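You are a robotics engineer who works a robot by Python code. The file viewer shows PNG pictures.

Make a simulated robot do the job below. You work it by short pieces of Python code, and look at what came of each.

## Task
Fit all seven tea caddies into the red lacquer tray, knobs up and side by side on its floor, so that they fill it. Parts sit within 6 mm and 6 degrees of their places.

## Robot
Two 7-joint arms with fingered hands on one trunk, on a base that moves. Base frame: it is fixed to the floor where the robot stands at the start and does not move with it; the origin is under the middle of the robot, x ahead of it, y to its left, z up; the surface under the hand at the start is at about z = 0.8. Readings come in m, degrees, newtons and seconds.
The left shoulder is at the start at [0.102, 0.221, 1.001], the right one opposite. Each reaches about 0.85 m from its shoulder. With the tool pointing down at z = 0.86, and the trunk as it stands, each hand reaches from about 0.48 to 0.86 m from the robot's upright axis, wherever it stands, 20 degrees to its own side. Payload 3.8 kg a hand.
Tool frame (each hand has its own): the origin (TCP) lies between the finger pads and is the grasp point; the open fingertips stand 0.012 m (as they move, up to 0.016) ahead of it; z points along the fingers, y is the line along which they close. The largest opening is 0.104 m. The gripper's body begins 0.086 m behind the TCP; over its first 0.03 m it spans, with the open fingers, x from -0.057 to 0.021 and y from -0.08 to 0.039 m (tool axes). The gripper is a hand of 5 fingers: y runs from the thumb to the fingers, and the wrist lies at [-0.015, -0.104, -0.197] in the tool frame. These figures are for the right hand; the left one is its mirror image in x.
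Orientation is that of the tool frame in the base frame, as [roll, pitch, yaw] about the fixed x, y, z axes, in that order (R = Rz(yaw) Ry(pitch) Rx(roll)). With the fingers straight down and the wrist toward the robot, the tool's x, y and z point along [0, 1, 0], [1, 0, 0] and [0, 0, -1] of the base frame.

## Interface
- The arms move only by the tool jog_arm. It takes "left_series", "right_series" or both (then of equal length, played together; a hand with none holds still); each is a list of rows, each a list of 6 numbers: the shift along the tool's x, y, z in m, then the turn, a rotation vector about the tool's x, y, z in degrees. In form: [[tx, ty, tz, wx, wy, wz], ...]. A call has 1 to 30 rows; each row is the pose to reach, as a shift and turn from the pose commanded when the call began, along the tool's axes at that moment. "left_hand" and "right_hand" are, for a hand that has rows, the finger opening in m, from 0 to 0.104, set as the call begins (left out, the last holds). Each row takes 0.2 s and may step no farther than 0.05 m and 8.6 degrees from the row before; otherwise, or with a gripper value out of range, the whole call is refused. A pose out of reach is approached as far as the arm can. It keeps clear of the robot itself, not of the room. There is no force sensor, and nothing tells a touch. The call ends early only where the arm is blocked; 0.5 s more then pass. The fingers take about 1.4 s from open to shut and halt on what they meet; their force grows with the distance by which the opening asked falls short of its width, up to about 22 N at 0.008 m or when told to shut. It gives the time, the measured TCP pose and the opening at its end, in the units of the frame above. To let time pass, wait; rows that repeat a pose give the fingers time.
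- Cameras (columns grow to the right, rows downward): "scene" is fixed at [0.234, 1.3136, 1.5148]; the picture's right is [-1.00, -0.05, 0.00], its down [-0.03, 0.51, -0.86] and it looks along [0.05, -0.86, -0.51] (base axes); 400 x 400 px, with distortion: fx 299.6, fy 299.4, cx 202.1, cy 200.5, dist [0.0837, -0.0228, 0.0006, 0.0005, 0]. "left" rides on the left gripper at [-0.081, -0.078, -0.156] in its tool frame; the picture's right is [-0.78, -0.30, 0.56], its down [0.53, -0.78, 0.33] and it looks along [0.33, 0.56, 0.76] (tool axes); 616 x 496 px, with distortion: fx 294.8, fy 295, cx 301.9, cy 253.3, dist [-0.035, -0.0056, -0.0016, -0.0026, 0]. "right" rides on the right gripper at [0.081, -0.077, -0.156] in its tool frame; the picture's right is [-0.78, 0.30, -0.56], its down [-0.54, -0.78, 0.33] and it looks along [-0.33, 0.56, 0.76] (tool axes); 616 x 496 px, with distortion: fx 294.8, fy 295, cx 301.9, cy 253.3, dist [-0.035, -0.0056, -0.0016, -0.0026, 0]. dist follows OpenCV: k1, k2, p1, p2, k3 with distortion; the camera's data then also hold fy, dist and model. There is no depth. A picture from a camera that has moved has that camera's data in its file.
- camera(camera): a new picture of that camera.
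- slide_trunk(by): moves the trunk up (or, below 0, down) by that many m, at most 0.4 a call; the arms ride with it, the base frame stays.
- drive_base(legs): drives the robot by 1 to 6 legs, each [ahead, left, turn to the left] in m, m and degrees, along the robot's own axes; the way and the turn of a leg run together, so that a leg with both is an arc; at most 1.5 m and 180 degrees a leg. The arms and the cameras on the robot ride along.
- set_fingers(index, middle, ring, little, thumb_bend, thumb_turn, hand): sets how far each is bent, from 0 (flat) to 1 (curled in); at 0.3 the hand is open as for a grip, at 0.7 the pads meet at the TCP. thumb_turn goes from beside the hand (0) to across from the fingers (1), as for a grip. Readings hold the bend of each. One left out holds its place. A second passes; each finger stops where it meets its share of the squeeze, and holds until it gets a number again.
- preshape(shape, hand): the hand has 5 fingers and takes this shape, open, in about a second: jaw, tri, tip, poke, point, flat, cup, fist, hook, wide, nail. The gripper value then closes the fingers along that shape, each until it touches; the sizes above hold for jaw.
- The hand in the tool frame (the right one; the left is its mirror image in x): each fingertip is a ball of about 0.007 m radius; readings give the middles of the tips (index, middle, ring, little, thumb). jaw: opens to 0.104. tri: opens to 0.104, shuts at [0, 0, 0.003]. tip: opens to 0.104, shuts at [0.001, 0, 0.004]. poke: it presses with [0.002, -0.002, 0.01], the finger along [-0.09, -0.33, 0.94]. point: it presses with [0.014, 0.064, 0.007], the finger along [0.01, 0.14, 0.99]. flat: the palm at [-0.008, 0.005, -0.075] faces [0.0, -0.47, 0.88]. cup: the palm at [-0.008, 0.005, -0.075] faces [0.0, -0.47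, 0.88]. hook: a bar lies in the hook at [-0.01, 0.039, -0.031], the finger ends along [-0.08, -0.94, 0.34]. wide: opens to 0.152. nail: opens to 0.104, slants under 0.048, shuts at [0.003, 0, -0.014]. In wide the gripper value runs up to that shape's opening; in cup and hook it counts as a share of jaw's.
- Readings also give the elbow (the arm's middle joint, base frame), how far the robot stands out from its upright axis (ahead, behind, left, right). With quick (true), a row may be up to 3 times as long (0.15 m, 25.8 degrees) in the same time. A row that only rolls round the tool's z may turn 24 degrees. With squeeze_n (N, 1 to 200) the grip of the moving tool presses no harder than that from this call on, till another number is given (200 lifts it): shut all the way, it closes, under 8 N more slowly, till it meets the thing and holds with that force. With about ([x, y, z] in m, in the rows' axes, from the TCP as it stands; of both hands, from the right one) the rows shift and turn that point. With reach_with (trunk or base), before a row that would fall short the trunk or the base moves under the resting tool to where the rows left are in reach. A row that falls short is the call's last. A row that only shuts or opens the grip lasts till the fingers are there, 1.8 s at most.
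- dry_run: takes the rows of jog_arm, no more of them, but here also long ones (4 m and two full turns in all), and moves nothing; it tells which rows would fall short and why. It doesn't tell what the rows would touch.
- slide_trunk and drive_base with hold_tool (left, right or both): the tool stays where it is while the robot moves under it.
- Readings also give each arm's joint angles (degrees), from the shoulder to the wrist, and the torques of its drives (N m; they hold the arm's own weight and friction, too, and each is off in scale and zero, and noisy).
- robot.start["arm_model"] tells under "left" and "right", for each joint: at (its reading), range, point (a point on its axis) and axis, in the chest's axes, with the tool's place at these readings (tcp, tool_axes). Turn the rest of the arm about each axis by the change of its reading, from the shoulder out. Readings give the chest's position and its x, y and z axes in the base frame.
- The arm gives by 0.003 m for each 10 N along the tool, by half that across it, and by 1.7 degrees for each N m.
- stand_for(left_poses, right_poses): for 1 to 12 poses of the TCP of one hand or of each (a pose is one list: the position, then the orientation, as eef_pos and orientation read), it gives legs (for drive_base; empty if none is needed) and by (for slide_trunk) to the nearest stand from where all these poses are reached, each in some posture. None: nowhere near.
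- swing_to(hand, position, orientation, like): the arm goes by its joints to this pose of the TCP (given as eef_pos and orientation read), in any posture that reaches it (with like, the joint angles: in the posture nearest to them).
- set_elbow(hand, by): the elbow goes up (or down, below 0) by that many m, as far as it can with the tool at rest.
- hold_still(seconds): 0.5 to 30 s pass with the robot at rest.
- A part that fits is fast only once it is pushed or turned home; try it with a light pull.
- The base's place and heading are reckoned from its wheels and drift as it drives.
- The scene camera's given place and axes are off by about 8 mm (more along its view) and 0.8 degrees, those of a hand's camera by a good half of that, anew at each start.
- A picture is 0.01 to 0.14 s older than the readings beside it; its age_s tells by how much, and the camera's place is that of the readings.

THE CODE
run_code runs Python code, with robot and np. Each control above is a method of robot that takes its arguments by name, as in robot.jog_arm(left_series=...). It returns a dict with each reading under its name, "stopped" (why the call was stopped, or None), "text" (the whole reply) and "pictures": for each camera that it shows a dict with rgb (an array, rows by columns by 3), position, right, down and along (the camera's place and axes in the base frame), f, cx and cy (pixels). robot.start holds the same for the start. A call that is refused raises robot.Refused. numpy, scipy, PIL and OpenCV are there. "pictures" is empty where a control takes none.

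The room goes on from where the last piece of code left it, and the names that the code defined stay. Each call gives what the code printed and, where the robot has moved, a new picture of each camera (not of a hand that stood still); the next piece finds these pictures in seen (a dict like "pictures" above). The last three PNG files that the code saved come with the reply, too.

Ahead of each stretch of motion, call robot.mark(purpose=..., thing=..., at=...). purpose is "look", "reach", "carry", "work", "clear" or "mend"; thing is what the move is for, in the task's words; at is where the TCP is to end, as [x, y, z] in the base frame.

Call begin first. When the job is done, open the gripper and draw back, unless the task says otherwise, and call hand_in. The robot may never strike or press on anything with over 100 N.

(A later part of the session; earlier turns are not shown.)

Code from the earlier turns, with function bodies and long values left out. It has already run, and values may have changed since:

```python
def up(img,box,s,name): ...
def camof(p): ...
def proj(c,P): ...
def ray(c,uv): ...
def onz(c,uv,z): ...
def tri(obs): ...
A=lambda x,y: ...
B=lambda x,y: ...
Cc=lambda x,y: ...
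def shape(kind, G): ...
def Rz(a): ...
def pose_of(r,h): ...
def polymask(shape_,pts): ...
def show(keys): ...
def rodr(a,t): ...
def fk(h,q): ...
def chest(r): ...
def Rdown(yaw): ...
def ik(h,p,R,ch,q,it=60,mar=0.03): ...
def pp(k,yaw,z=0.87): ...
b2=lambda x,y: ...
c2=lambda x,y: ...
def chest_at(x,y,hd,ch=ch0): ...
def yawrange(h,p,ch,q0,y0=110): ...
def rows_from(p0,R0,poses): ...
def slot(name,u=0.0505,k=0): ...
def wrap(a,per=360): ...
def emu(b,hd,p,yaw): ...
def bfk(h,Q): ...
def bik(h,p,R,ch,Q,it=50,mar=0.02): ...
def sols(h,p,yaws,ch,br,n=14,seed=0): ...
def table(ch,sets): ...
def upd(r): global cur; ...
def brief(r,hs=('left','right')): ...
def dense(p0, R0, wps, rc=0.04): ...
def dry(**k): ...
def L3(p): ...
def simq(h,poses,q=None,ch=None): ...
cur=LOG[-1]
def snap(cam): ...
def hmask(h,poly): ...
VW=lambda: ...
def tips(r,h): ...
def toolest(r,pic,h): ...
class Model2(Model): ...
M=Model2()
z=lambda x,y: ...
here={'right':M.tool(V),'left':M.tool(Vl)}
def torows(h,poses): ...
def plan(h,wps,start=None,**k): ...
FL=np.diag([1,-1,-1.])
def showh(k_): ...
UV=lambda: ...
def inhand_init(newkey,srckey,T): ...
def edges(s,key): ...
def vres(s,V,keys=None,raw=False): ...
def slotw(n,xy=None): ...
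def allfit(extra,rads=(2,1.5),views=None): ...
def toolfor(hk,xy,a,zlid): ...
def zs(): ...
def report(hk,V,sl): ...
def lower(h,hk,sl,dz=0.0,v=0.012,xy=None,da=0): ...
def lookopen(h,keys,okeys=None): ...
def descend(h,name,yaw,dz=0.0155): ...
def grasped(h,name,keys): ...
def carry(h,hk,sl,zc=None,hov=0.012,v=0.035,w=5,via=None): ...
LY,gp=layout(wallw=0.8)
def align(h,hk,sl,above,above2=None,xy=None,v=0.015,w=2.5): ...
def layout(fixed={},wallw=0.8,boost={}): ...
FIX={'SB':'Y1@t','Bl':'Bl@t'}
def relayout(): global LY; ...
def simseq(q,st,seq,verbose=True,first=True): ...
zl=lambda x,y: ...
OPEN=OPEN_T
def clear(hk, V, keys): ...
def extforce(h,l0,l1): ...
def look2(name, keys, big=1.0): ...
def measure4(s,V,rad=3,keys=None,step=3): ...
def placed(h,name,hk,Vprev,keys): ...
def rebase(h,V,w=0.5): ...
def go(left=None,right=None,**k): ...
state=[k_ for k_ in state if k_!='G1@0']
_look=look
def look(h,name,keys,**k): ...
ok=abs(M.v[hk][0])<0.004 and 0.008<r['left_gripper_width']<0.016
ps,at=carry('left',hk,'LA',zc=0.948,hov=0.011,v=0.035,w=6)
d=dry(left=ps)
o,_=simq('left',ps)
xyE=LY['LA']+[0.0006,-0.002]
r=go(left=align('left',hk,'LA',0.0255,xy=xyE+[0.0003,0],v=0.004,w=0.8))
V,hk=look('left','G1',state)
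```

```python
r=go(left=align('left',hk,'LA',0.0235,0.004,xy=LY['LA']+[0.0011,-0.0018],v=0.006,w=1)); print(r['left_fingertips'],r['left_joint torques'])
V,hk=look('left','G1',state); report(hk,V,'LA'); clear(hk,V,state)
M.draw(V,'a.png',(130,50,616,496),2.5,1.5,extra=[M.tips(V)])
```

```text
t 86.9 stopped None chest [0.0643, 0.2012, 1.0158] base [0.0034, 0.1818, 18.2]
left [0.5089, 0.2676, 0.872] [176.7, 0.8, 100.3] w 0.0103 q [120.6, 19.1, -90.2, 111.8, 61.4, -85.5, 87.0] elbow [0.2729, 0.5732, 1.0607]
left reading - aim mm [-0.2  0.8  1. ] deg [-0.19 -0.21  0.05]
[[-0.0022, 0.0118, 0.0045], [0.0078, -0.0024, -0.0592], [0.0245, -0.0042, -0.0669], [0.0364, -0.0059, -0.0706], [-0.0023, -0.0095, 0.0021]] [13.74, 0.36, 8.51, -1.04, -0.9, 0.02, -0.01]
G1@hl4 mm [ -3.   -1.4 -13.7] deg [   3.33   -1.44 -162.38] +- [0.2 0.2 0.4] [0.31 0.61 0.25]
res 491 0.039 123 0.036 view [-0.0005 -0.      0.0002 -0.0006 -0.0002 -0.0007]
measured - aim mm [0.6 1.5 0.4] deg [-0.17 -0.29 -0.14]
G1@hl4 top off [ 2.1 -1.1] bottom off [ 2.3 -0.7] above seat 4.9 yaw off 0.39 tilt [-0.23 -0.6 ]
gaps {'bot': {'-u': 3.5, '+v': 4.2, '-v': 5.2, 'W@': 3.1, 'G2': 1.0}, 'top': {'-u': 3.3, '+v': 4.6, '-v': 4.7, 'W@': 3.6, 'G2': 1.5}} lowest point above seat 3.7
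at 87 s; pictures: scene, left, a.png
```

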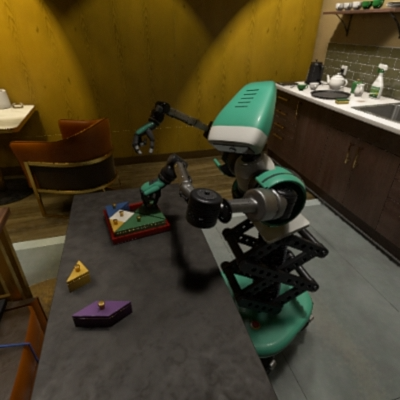

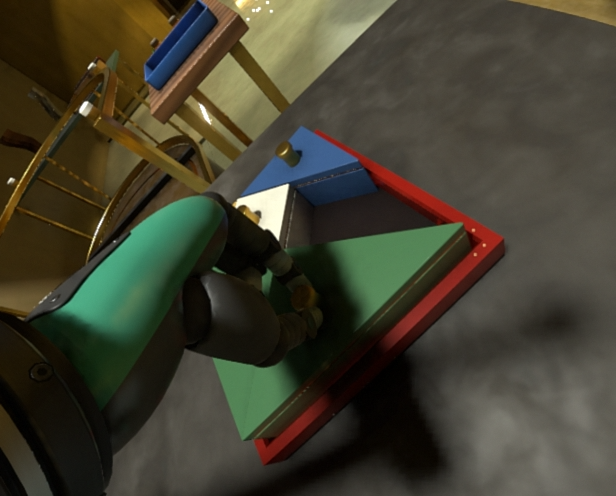

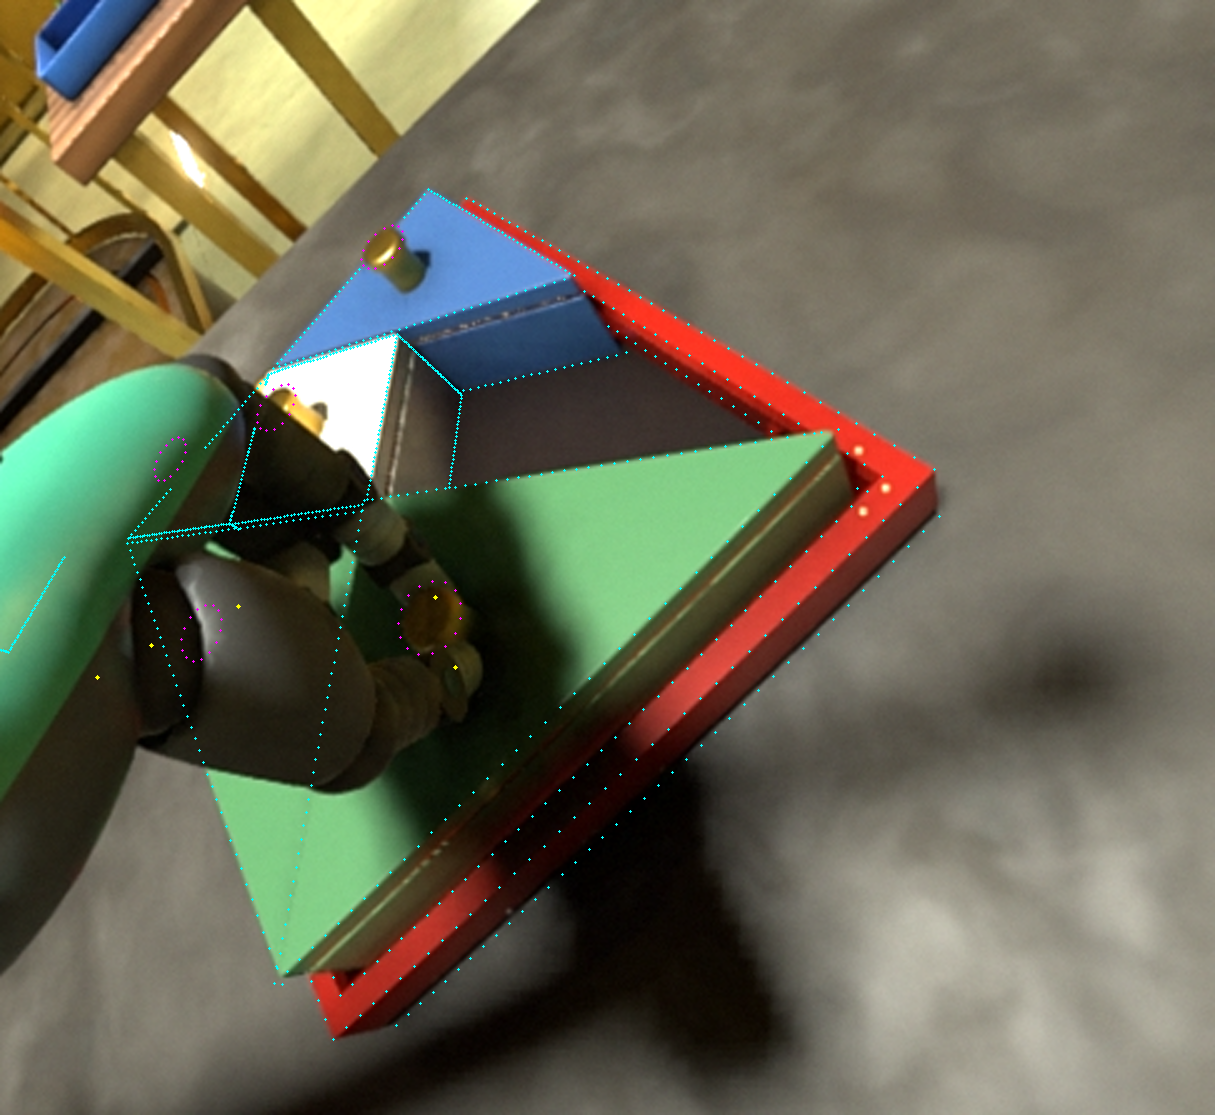

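```python
M.v[hk]=(M.v['G1@hl3']*2+M.v[hk])/3
r=go(left=align('left',hk,'LA',0.002,0.0,xy=LY['LA']+[0,0.0003],v=0.003,w=1)); print(r['left_fingertips'],r['left_joint torques'])
V,hk=look('left','G1',state,big=0.3); report(hk,V,'LA'); clear(hk,V,state)
```

```text
t 87.6 stopped None chest [0.0645, 0.2013, 1.0158] base [0.0034, 0.1818, 18.2]
left [0.5074, 0.2689, 0.8676] [176.6, 0.8, 100.3] w 0.0103 q [120.3, 19.2, -90.5, 112.4, 60.9, -85.5, 87.6] elbow [0.276, 0.5752, 1.0583]
left reading - aim mm [0.2 0.6 0.8] deg [ 0.1  -0.19  0.23]
[[-0.0021, 0.0132, 0.0041], [0.0078, -0.0024, -0.0592], [0.0245, -0.0042, -0.0669], [0.0364, -0.0059, -0.0706], [-0.0023, -0.0095, 0.0021]] [13.09, -0.03, 7.82, -0.06, -0.62, 0.21, -0.04]
G1@hl5 mm [ -2.6  -1.5 -14.1] deg [   2.91   -1.04 -162.69] +- [0.3 0.3 0.9] [0.35 1.22 0.51]
res 487 0.044 119 0.039 view [-0.0002  0.0006  0.0002 -0.0009 -0.0007  0.0008]
measured - aim mm [-0.1 -0.2  0.8] deg [ 0.12 -0.19  0.03]
G1@hl5 top off [0.  0.2] bottom off [0.5 0.3] above seat 0.8 yaw off 0.07 tilt [-0.55 -0.11]
gaps {'bot': {'-u': 2.2, '+v': 3.0, '-v': 6.3, 'W@': 4.0, 'G2': 1.9}, 'top': {'-u': 1.8, '+v': 3.1, '-v': 6.2, 'W@': 4.4, 'G2': 2.3}} lowest point above seat 0.3
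at 88 s; pictures: scene, left
```

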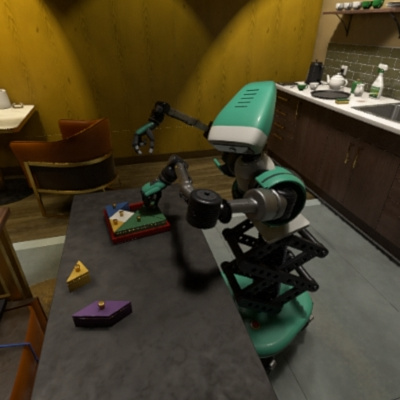

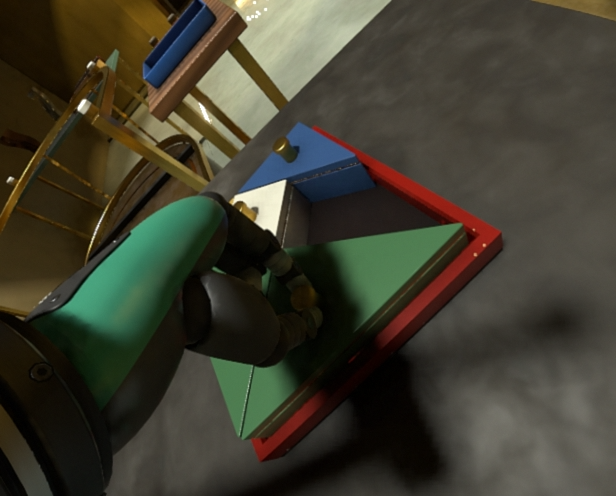

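```python
robot.mark(purpose='clear',thing='second big green tea caddy',at=L3(here['left'][0]+[0,0,0.05]))
r=go(left=[here['left']],left_hand=0.034)
V=placed('left','G1',hk,V,state); rebase('left',V); state=state+['G1@t']; report('G1@t',V,'LA'); FIX['LA']='G1@t'
k=M.v['Pa@0']; p0=here['left'][0]
ps=plan('left',[([p0[0],p0[1],0.925],Rdown(99),0.03),([k[0],k[1],0.925],Rdown(80),0.025),([k[0],k[1],0.90],Rdown(80))],v=0.048,w=7.5)
d=dry(left=ps); o,_=simq('left',ps); print(len(ps),o[-1],min(x[2][2] for x in o))
if 'every row' in d['text']:
    robot.mark(purpose='reach',thing='purple tea caddy',at=L3([k[0],k[1],0.861]))
    r=go(left=ps)
    V=lookopen('left',state)
    _,pr_=snap('right'); VR=M.addview(pr_,'right',state,cur,mask=hmask('right',OPEN),base='base1'); M.fit(['view%d'%VR['i']],[VR],rads=(4,3,2))
    M.draw(V,'a.png',(130,0,616,496),2.5,1.5,extra=[M.tips(V)]); M.draw(VR,'b.png',(0,110,220,350),5,1.5)
```

```text
t 89.3 stopped None chest [0.064, 0.2011, 1.0159] base [0.0034, 0.1817, 18.2]
left [0.5056, 0.2692, 0.8686] [176.7, 0.8, 100.3] w 0.036 q [120.2, 19.3, -90.4, 112.5, 61.0, -85.5, 87.6] elbow [0.276, 0.5752, 1.0583]
left reading - aim mm [-1.5  1.   1.4] deg [0.02 0.   0.21]
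measured - aim mm [-0.7 -0.3  0.3] deg [-0.02 -0.06  0.04]
G1@t top off [ 0.3 -0. ] bottom off [ 0.3 -0. ] above seat 0.0 yaw off 0.06 tilt [0. 0.]
every row is in reach
left fingertips at the last pose, as now bent (base frame): [[0.565, 0.755, 0.895], [0.539, 0.768, 0.948], [0.539, 0.785, 0.957], [0.54, 0.796, 0.963], [0.515, 0.764, 0.897]]
16 (True, array([112.,  56., -78.,  63.,  99., -70., -23.]), array([0.137, 0.696, 1.021])) 1.021
t 92.9 stopped None chest [0.0644, 0.201, 1.0138] base [0.0034, 0.1817, 18.2]
left [0.5412, 0.7608, 0.8977] [-179.7, -0.2, 80.5] w 0.0342 q [111.7, 56.3, -76.3, 62.9, 97.4, -70.6, -22.3] elbow [0.1363, 0.6968, 1.0177]
left reading - aim mm [-1.7  1.3 -2.3] deg [0.25 0.26 0.5 ]
view [ 0.0011  0.0007  0.     -0.      0.0001  0.0006]
at 93 s; pictures: scene, left, a.png, b.png
```

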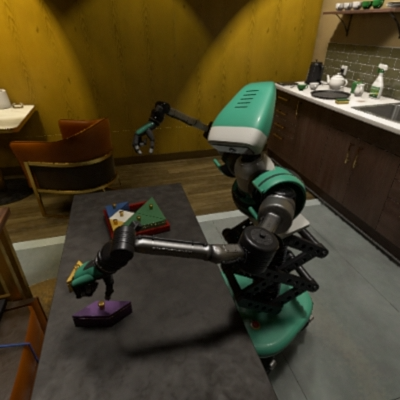

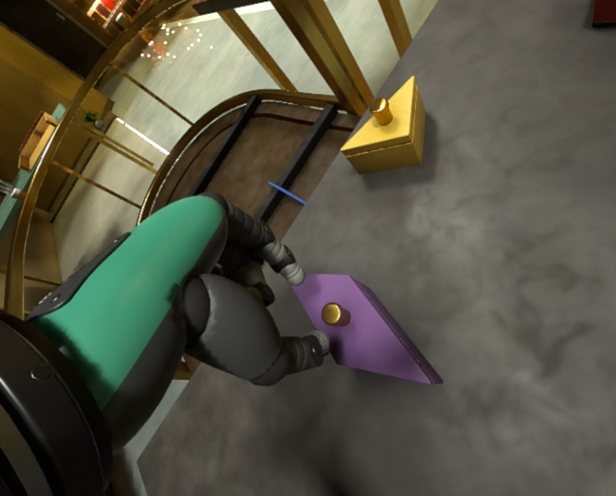

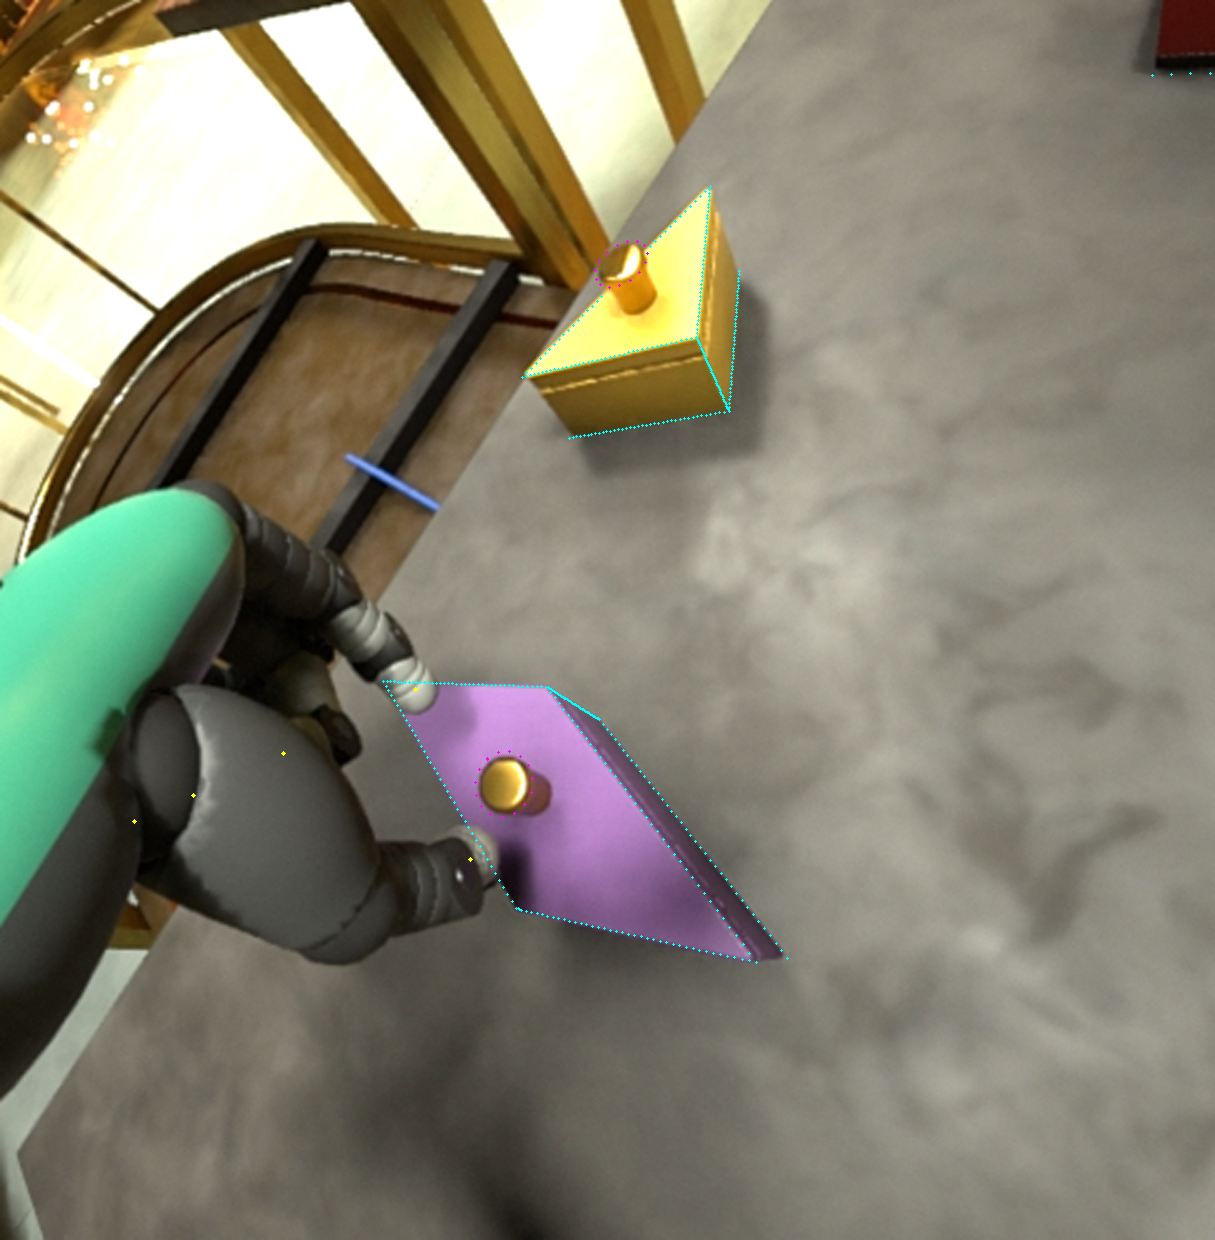

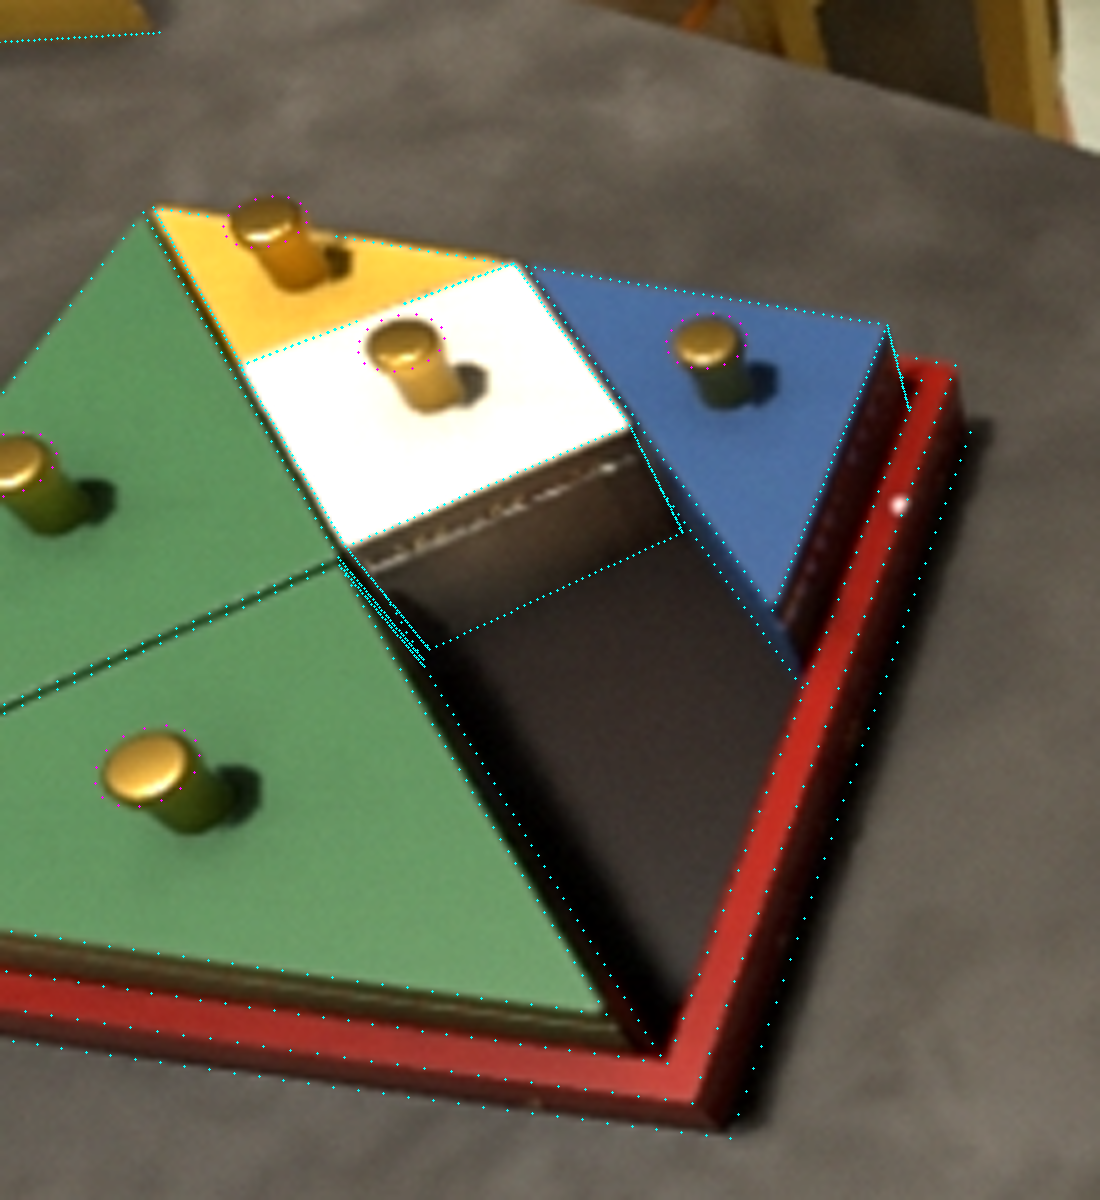

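```python
recent=[V_ for V_ in UV() if V_['i']>=26]
def posefit(vs,rads=(2,1.5)):
    ks=[k_ for V_ in vs for k_ in V_['keys']]
    M.fit(ks+['view%d'%V_['i'] for V_ in vs],vs,rads=rads)
posefit(recent); print(len(recent)); show(['Pa@0','Y2@0']); relayout()
rebase('left',V)
r=go(left=descend('left','Pa',80,dz=0.016))
V=lookopen('left',state); rebase('left',V); T=M.tool(V)
kh=(T[1]@FL).T@(M.frame('Pa@0')[0]-T[0]); print('knob in hand frame mm',(kh*1000).round(1))
M.draw(V,'a.png',(200,180,440,440),4,1.5,extra=[M.tips(V)])
```

```text
19
Pa@0 [0.5428 0.7597 0.0363] +- [0.0003 0.0002 0.0018]
Y2@0 [ 0.666   0.6236 -4.6847] +- [0.0002 0.0002 0.0027]
from nominal {'Pa': [-2.3, -1.0], 'Bl': [1.2, 1.1], 'SA': [-0.3, 0.6], 'W': [1.8, 2.5], 'SB': [1.1, 1.5], 'LA': [-1.2, 1.4], 'LB': [-0.5, 1.3]}
{'Pa-wall': 2.4, 'Pa-wall#1': 2.6, 'Bl-wall': 2.4, 'Bl-Pa': 2.2, 'SA-Pa': 3.1, 'SA-Bl': 2.9, 'W-wall': 2.1, 'W-Bl': 1.6, 'SB-wall': 2.2, 'SB-wall#12': 3.1, 'SB-Bl': 3.9, 'SB-W': 0.3, 'LA-wall': 3.3, 'LA-wall#16': 2.1, 'LA-Pa': 2.5, 'LA-SA': 2.8, 'LB-wall#22': 2.0, 'LB-SA': 3.2, 'LB-W': 2.3, 'LB-SB': 2.6, 'LB-LA': 2.0}
measured - aim mm [ 0.4  1.3 -0.5] deg [0.27 0.29 0.28]
t 94.0 stopped None chest [0.066, 0.2009, 1.0138] base [0.0034, 0.1818, 18.2]
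left [0.5397, 0.7585, 0.861] [-179.8, 0.3, 80.0] w 0.0342 q [109.3, 58.2, -79.4, 65.2, 99.7, -65.8, -23.2] elbow [0.1281, 0.6994, 1.0045]
left reading - aim mm [-3.1 -1.2  0.2] deg [-0.26  0.25 -0.  ]
view [ 0.0005  0.0006 -0.0008 -0.0002  0.0004  0.0002]
measured - aim mm [-0.9 -0.2  0.8] deg [-0.27  0.27 -0.24]
knob in hand frame mm [  0.5  -0.9 -16.8]
at 94 s; pictures: scene, left, a.png
```

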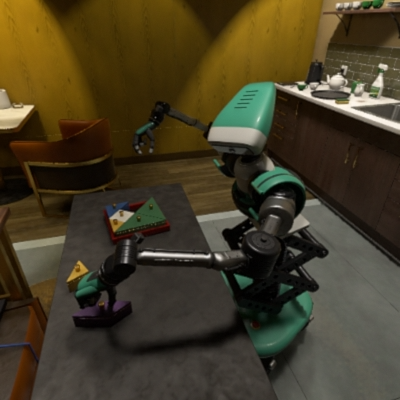

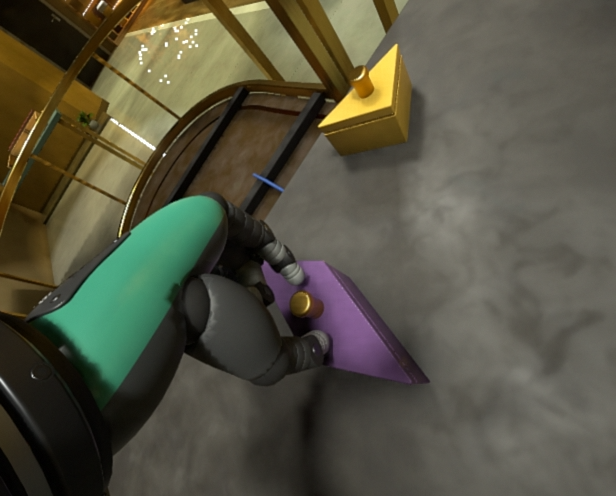

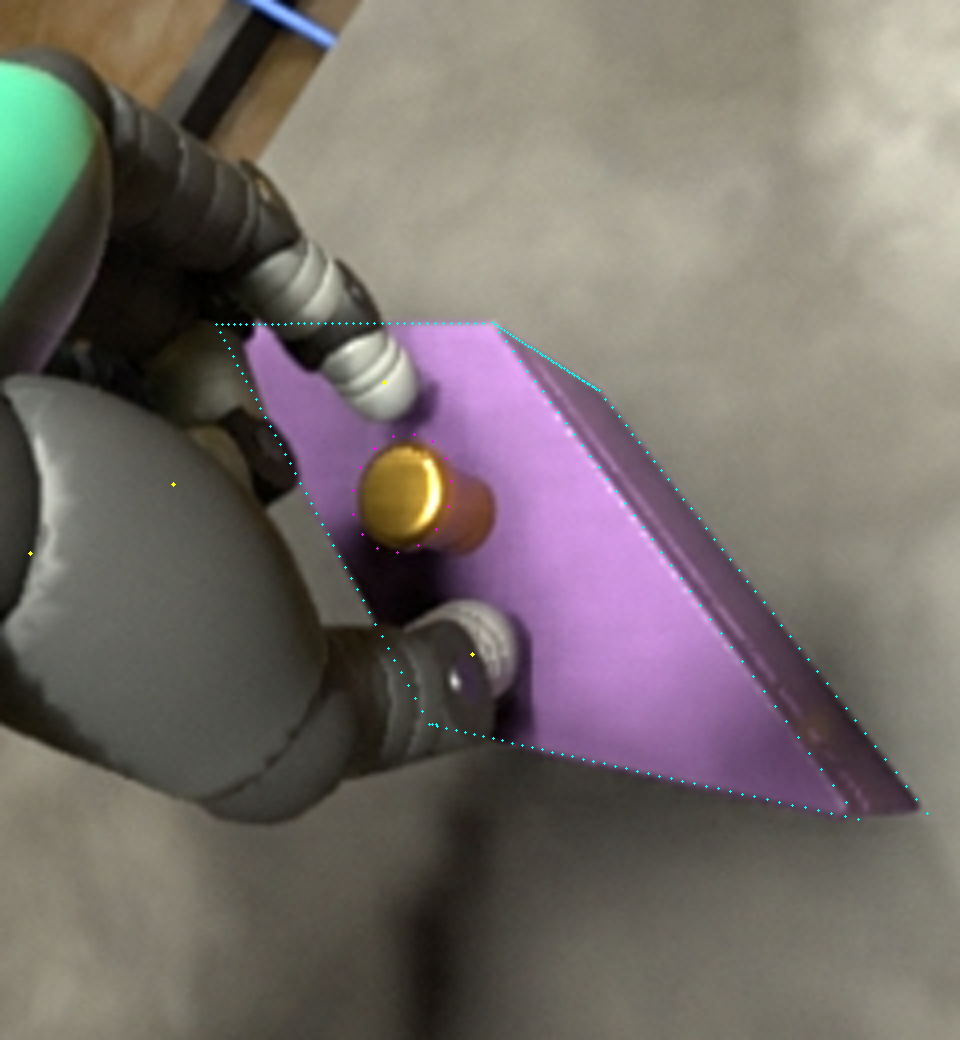

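```python
r=go(left=[here['left']],left_hand=0.0,squeeze_n=16); print(r['left_fingertips'],r['left_bend'])
state=[k_ for k_ in state if k_!='Pa@0']
V,hk=grasped('left','Pa',state)
M.draw(V,'b.png',(200,180,500,460),3,1.5,extra=[M.tips(V)])
ok=abs(M.v[hk][0])<0.004 and 0.008<r['left_gripper_width']<0.016
LYs=dict(LY); LY['Pa']=LYs['Pa']+[0.002,0.002]
ps,at=carry('left',hk,'Pa',zc=0.952,hov=0.010,v=0.045,w=6); LY=LYs
d=dry(left=ps); print(len(ps)); o,_=simq('left',ps); print(o[-1],min(x[2][2] for x in o))
if ok and 'every row' in d['text']:
    robot.mark(purpose='carry',thing='purple tea caddy into the tray',at=L3(at))
    r=go(left=ps); print(r['left_fingertips'])
    V,hk=look('left','Pa',state,big=2); report(hk,V,'Pa'); clear(hk,V,state)
    M.draw(V,'a.png',(130,50,616,496),2.5,1.5,extra=[M.tips(V)])
```

```text
t 95.7 stopped None chest [0.0661, 0.201, 1.0138] base [0.0034, 0.1817, 18.2]
left [0.5399, 0.7583, 0.8607] [-179.8, 0.3, 80.0] w 0.0097 q [109.2, 58.2, -79.3, 65.3, 99.7, -65.7, -23.2] elbow [0.1281, 0.6994, 1.0045]
left reading - aim mm [-2.4 -1.3 -0.5] deg [-0.13  0.11  0.12]
[[-0.0015, 0.011, 0.004], [0.0094, -0.0039, -0.0519], [0.025, -0.0071, -0.0602], [0.0362, -0.0062, -0.065], [0.0, -0.0101, 0.0032]] [0.66, 0.96, 0.98, 0.99, 0.67, 1.0]
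Pa@hl0 mm [  1.   -0.7 -15.4] deg [  1.73  -1.36 -81.11] +- [0.1 0.1 0.4] [0.6  0.14 0.13]
turned -3.3
every row is in reach
left fingertips at the last pose, as now bent (base frame): [[0.593, 0.219, 0.919], [0.574, 0.224, 0.975], [0.565, 0.239, 0.982], [0.562, 0.249, 0.987], [0.572, 0.213, 0.92]]
19
(True, array([127.,   1., -89.,  83.,  69., -87.,  84.]), array([0.306, 0.485, 1.091])) 1.007
t 100.0 stopped None chest [0.0663, 0.2008, 1.0137] base [0.0034, 0.1818, 18.2]
left [0.5821, 0.2165, 0.9229] [177.9, 1.4, 108.7] w 0.0095 q [126.3, 0.6, -88.6, 82.9, 68.2, -87.7, 83.7] elbow [0.303, 0.485, 1.0876]
left reading - aim mm [ 0.3 -0.8 -0.9] deg [ 0.08 -0.36  0.25]
[[-0.0017, 0.0111, 0.0042], [0.008, -0.0026, -0.0594], [0.0254, -0.0038, -0.0659], [0.0372, -0.0048, -0.0711], [-0.0006, -0.0112, 0.0033]]
Pa@hl1 mm [ -0.2  -1.2 -15.4] deg [  4.22  -0.47 -80.27] +- [0.3 0.7 0.8] [1.18 0.23 0.28]
res 239 0.096 79 0.09 view [ 0.0001  0.0002 -0.0007  0.0008 -0.0004  0.0003]
measured - aim mm [ 1.2 -1.2 -1.1] deg [ 0.12 -0.4  -0.01]
Pa@hl1 top off [ 2.9 -0.9] bottom off [ 1.2 -1.3] above seat 54.6 yaw off 0.77 tilt [2.19 0.57]
gaps {'bot': {'-u': 4.0, '-v': 0.3, 'Bl': 0.8, 'W@': 7.9, 'G1': 4.3}, 'top': {'-u': 5.7, '-v': 0.7, 'Bl': -0.1, 'W@': 6.4, 'G1': 5.2}} lowest point above seat 51.6
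at 100 s; pictures: scene, left, b.png, a.png
```

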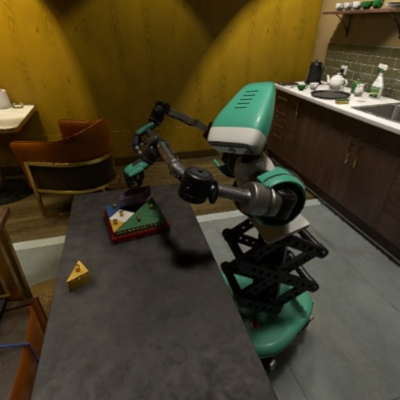

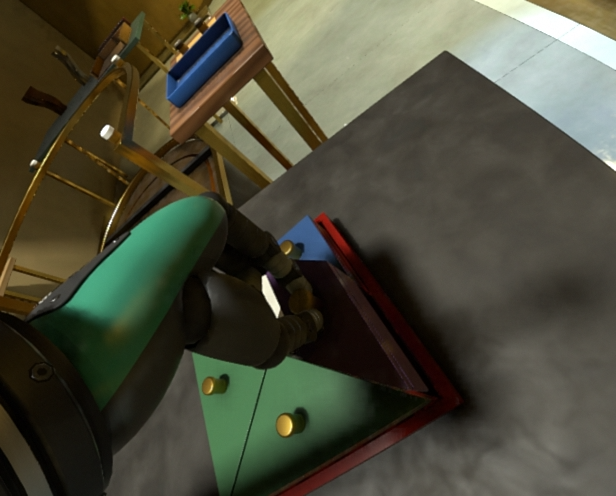

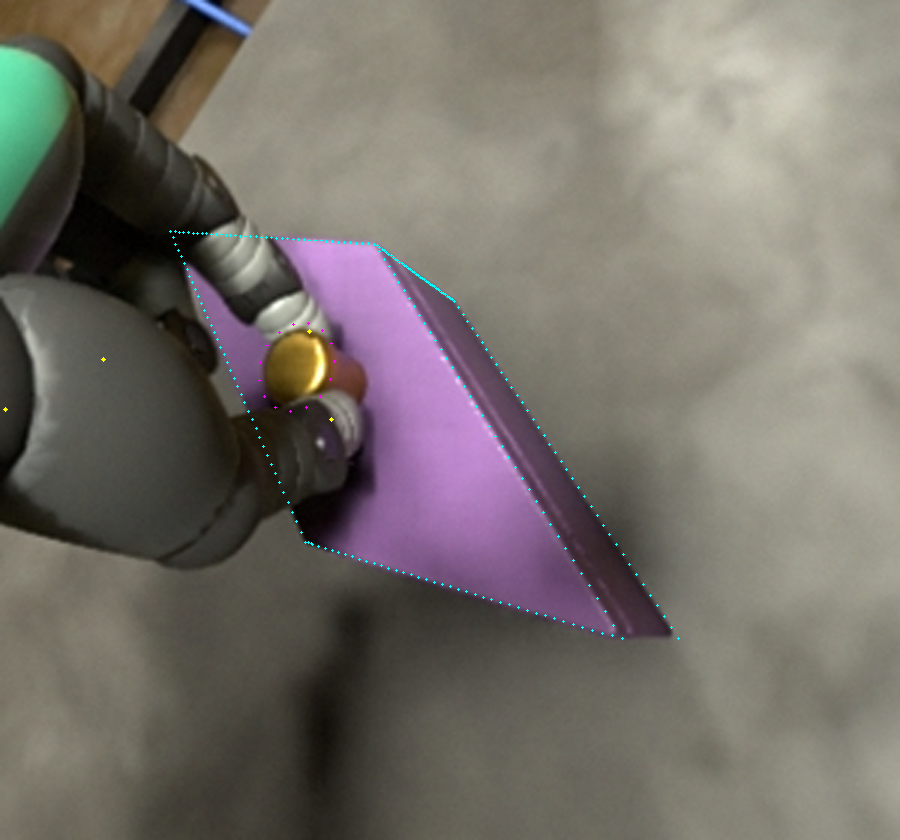

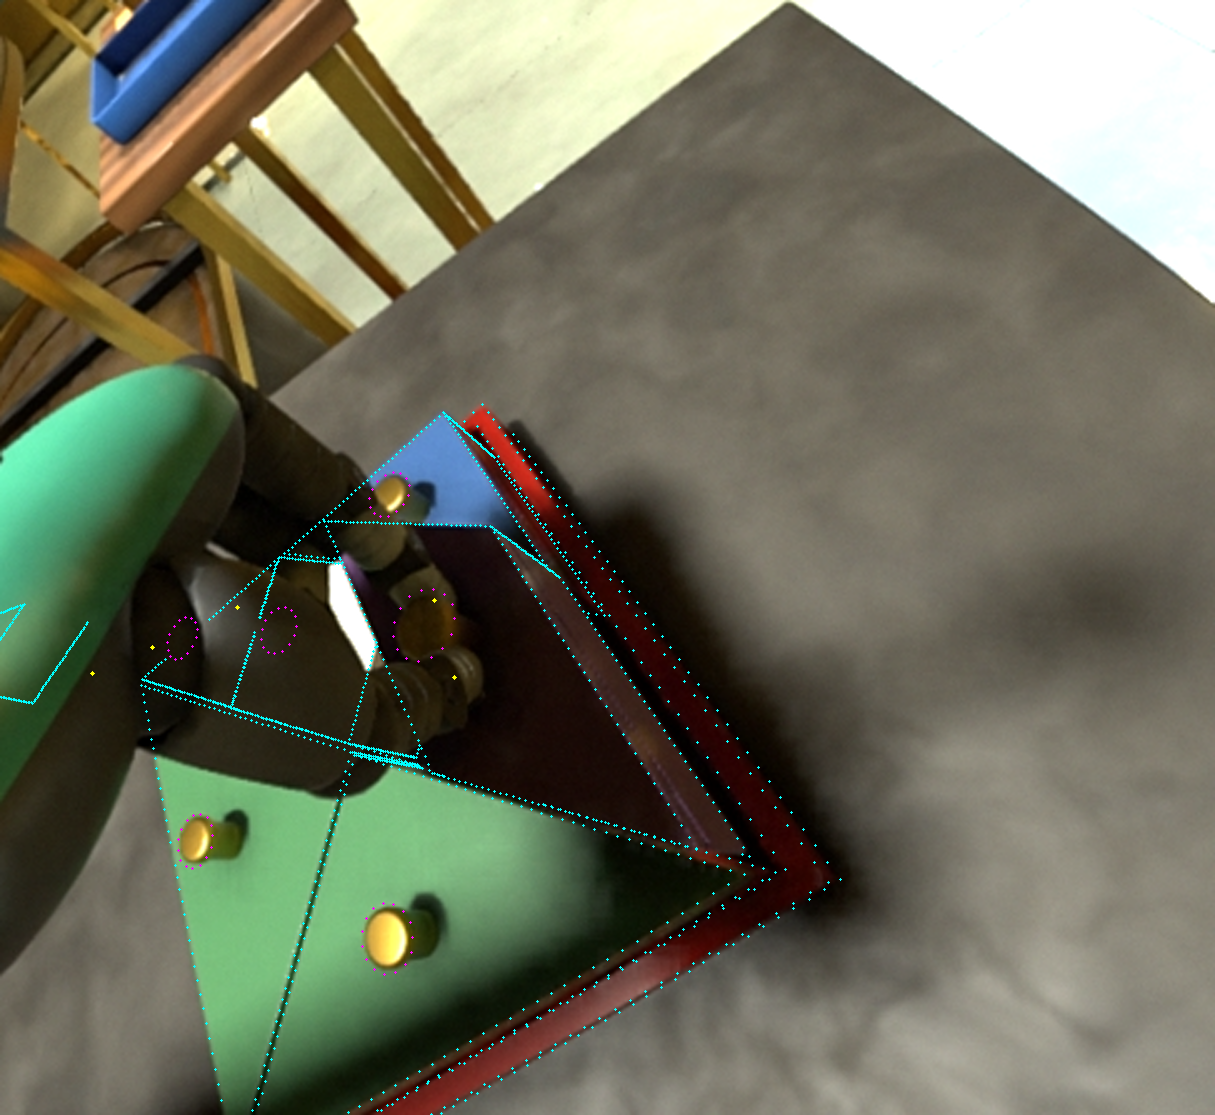

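```python
V,hk,Vb=look2('Pa',state,big=0.5); rebase('left',V); report(hk,V,'Pa'); clear(hk,V,state)
M.draw(V,'a.png',(240,200,480,430),5,2.2); M.draw(Vb,'b.png',(0,110,220,350),5,1.8)
```

```text
Pa@hl2 mm [ -0.2  -1.3 -15.4] deg [  4.44  -0.49 -80.22] +- [0.3 0.8 0.8] [1.46 0.28 0.34]
res 206 0.099 55 0.087 view [ 0.0001  0.0004 -0.0006  0.0008 -0.0004  0.0003]
measured - aim mm [ 1.2 -1.2 -1.1] deg [ 0.13 -0.39 -0.01]
two-camera change mm/deg [-0.2  0.7  0.5] [-1.36 -0.26 -0.32] right pts 76
measured - aim mm [ 1.2 -1.2 -1. ] deg [ 0.11 -0.39 -0.02]
Pa@hl2 top off [ 2.2 -1. ] bottom off [ 1.4 -1.4] above seat 55.0 yaw off 0.52 tilt [1.03 0.48]
gaps {'bot': {'-u': 4.1, '-v': 0.5, 'Bl': 0.6, 'W@': 7.9, 'G1': 4.5}, 'top': {'-u': 4.9, '-v': 0.9, 'Bl': 0.3, 'W@': 7.0, 'G1': 4.8}} lowest point above seat 53.5
at 100 s; pictures: a.png, b.png
```

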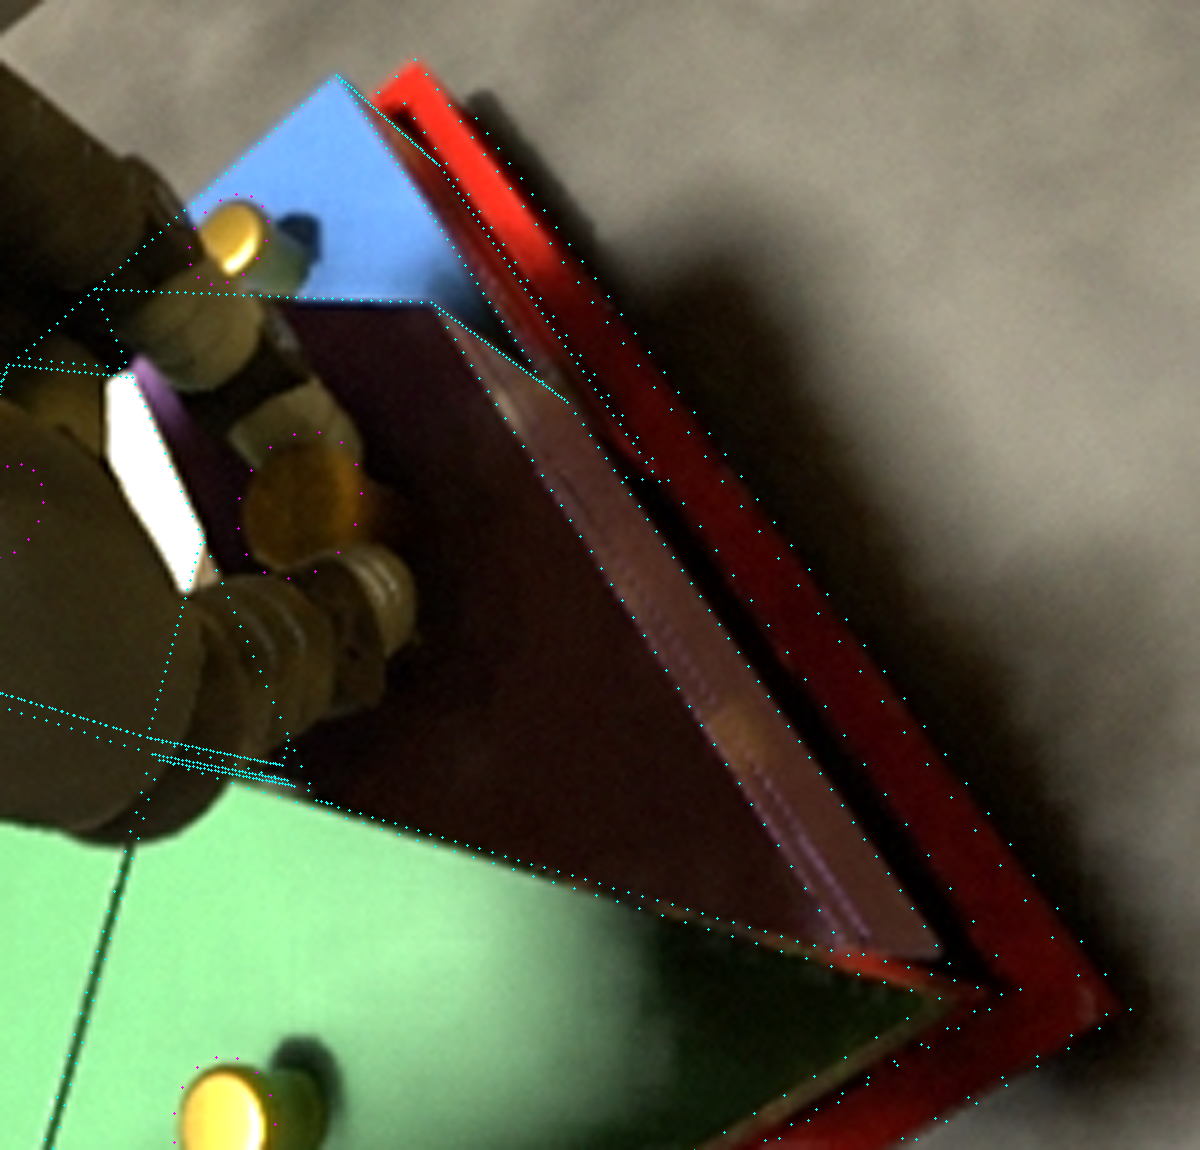

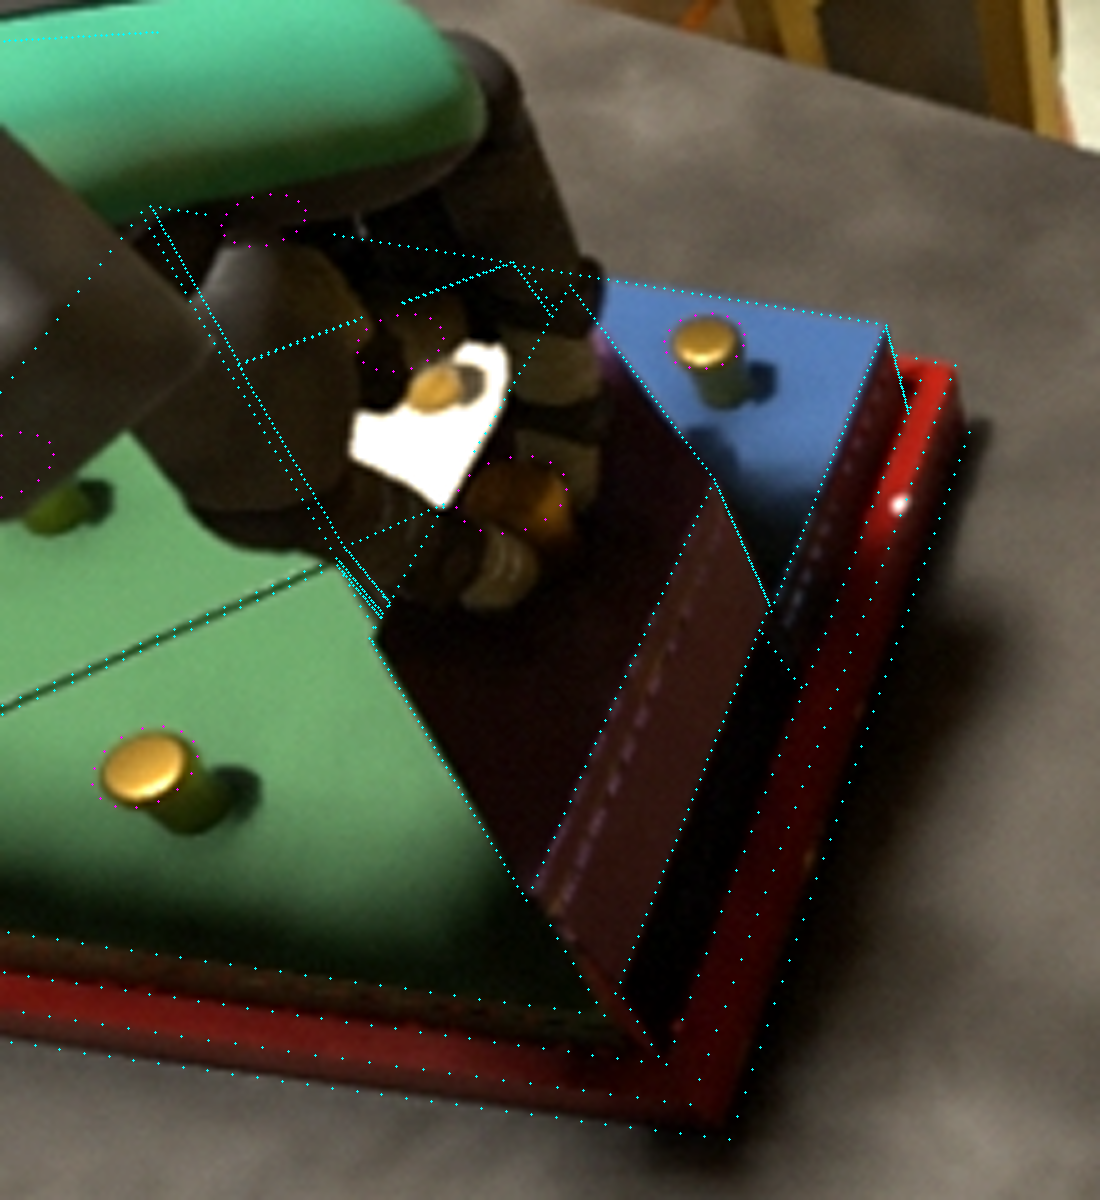

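```python
xyE=LY['Pa']+[0.0021,0.0023]
r=go(left=align('left',hk,'Pa',0.0495,xy=xyE,v=0.004,w=0.8)); print(r['left_fingertips'],r['left_joint torques'])
V,hk,Vb=look2('Pa',state,big=0.5); rebase('left',V); report(hk,V,'Pa'); clear(hk,V,state)
```

```text
t 101.0 stopped None chest [0.0662, 0.2008, 1.0137] base [0.0034, 0.1817, 18.2]
left [0.5814, 0.2184, 0.9168] [177.3, 0.8, 108.2] w 0.0095 q [126.0, 0.8, -89.2, 83.8, 67.4, -87.4, 83.8] elbow [0.307, 0.4865, 1.0833]
left reading - aim mm [ 0.2 -0.3 -0.5] deg [-0.17  0.35  0.3 ]
[[-0.0017, 0.0111, 0.0042], [0.008, -0.0026, -0.0594], [0.0254, -0.0038, -0.0659], [0.0372, -0.0048, -0.0711], [-0.0006, -0.0112, 0.0033]] [14.49, 0.89, 7.22, -1.5, -0.8, 0.23, -0.12]
Pa@hl3 mm [ -0.4  -0.7 -14.9] deg [  3.8   -0.29 -80.38] +- [0.3 0.7 0.9] [1.16 0.24 0.27]
res 177 0.1 62 0.122 view [ 0.0002  0.0008 -0.001  -0.0003 -0.001   0.0007]
measured - aim mm [ 0.5 -1.4  0.4] deg [-0.11  0.35  0.06]
two-camera change mm/deg [ 0.1 -0.1 -0.4] [-0.58 -0.13 -0.18] right pts 57
measured - aim mm [ 0.5 -1.4  0.4] deg [-0.12  0.36  0.06]
Pa@hl3 top off [2.1 0.9] bottom off [1.6 0.7] above seat 49.5 yaw off 0.03 tilt [0.55 0.24]
gaps {'bot': {'-u': 4.0, '-v': 3.2, 'Bl': 1.8, 'W@': 6.5, 'G1': 3.1}, 'top': {'-u': 4.5, '-v': 3.4, 'Bl': 1.6, 'W@': 6.1, 'G1': 3.3}} lowest point above seat 48.7
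at 101 s; pictures: scene, left
```

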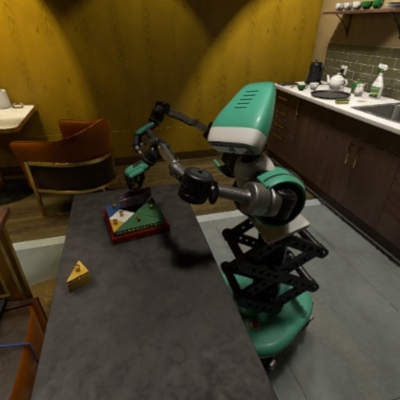

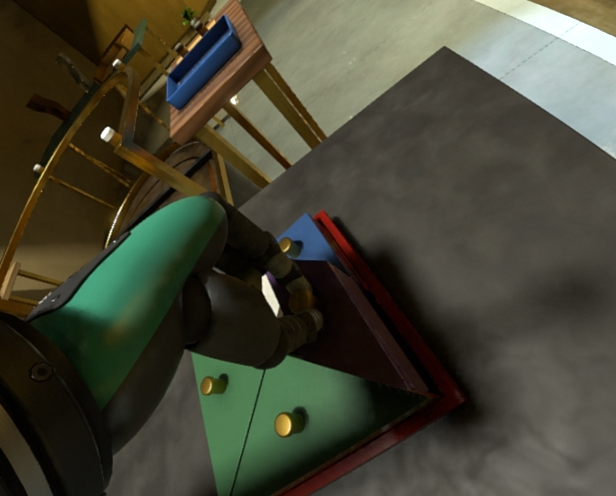

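```python
r=go(left=align('left',hk,'Pa',0.048,0.033,xy=xyE,v=0.006,w=0.8)); print(r['left_fingertips'],r['left_joint torques'])
V,hk,Vb=look2('Pa',state,big=0.3); rebase('left',V); report(hk,V,'Pa'); clear(hk,V,state)
M.draw(V,'a.png',(240,200,480,430),5,2.2); M.draw(Vb,'b.png',(0,110,220,350),5,1.8)
```

```text
t 102.2 stopped None chest [0.0634, 0.1999, 1.0141] base [0.0033, 0.1817, 18.2]
left [0.582, 0.2187, 0.8996] [176.7, 0.4, 108.2] w 0.0095 q [124.6, 0.9, -91.4, 85.0, 65.7, -86.0, 85.5] elbow [0.3054, 0.4881, 1.0823]
left reading - aim mm [ 1.   0.3 -1.5] deg [ 0.04 -0.08  0.28]
[[-0.0017, 0.0111, 0.0042], [0.008, -0.0026, -0.0594], [0.0254, -0.0038, -0.0659], [0.0372, -0.0048, -0.0711], [-0.0006, -0.0112, 0.0033]] [15.26, 1.05, 7.6, -1.47, -0.75, 0.01, -0.03]
Pa@hl4 mm [ -0.4  -0.7 -15.2] deg [  3.24  -0.08 -80.44] +- [0.3 0.7 0.9] [1.07 0.26 0.26]
res 170 0.101 55 0.113 view [ 0.0002  0.0004 -0.0011 -0.0007 -0.0005  0.0013]
measured - aim mm [ 1.1  0.  -0.3] deg [ 0.11 -0.1   0.05]
two-camera change mm/deg [-0.  -0.1  0.2] [0.45 0.01 0.11] right pts 61
measured - aim mm [ 1.1  0.  -0.3] deg [ 0.1  -0.1   0.06]
Pa@hl4 top off [3.1 1.7] bottom off [2.8 1.5] above seat 33.0 yaw off 0.28 tilt [0.4  0.21]
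gaps {'bot': {'-u': 5.3, '-v': 3.7, 'Bl': 1.6, 'W@': 5.0, 'G1': 3.5}, 'top': {'-u': 5.6, '-v': 3.9, 'Bl': 1.5, 'W@': 4.6, 'G1': 3.6}} lowest point above seat 32.4
at 102 s; pictures: scene, left, a.png, b.png
```

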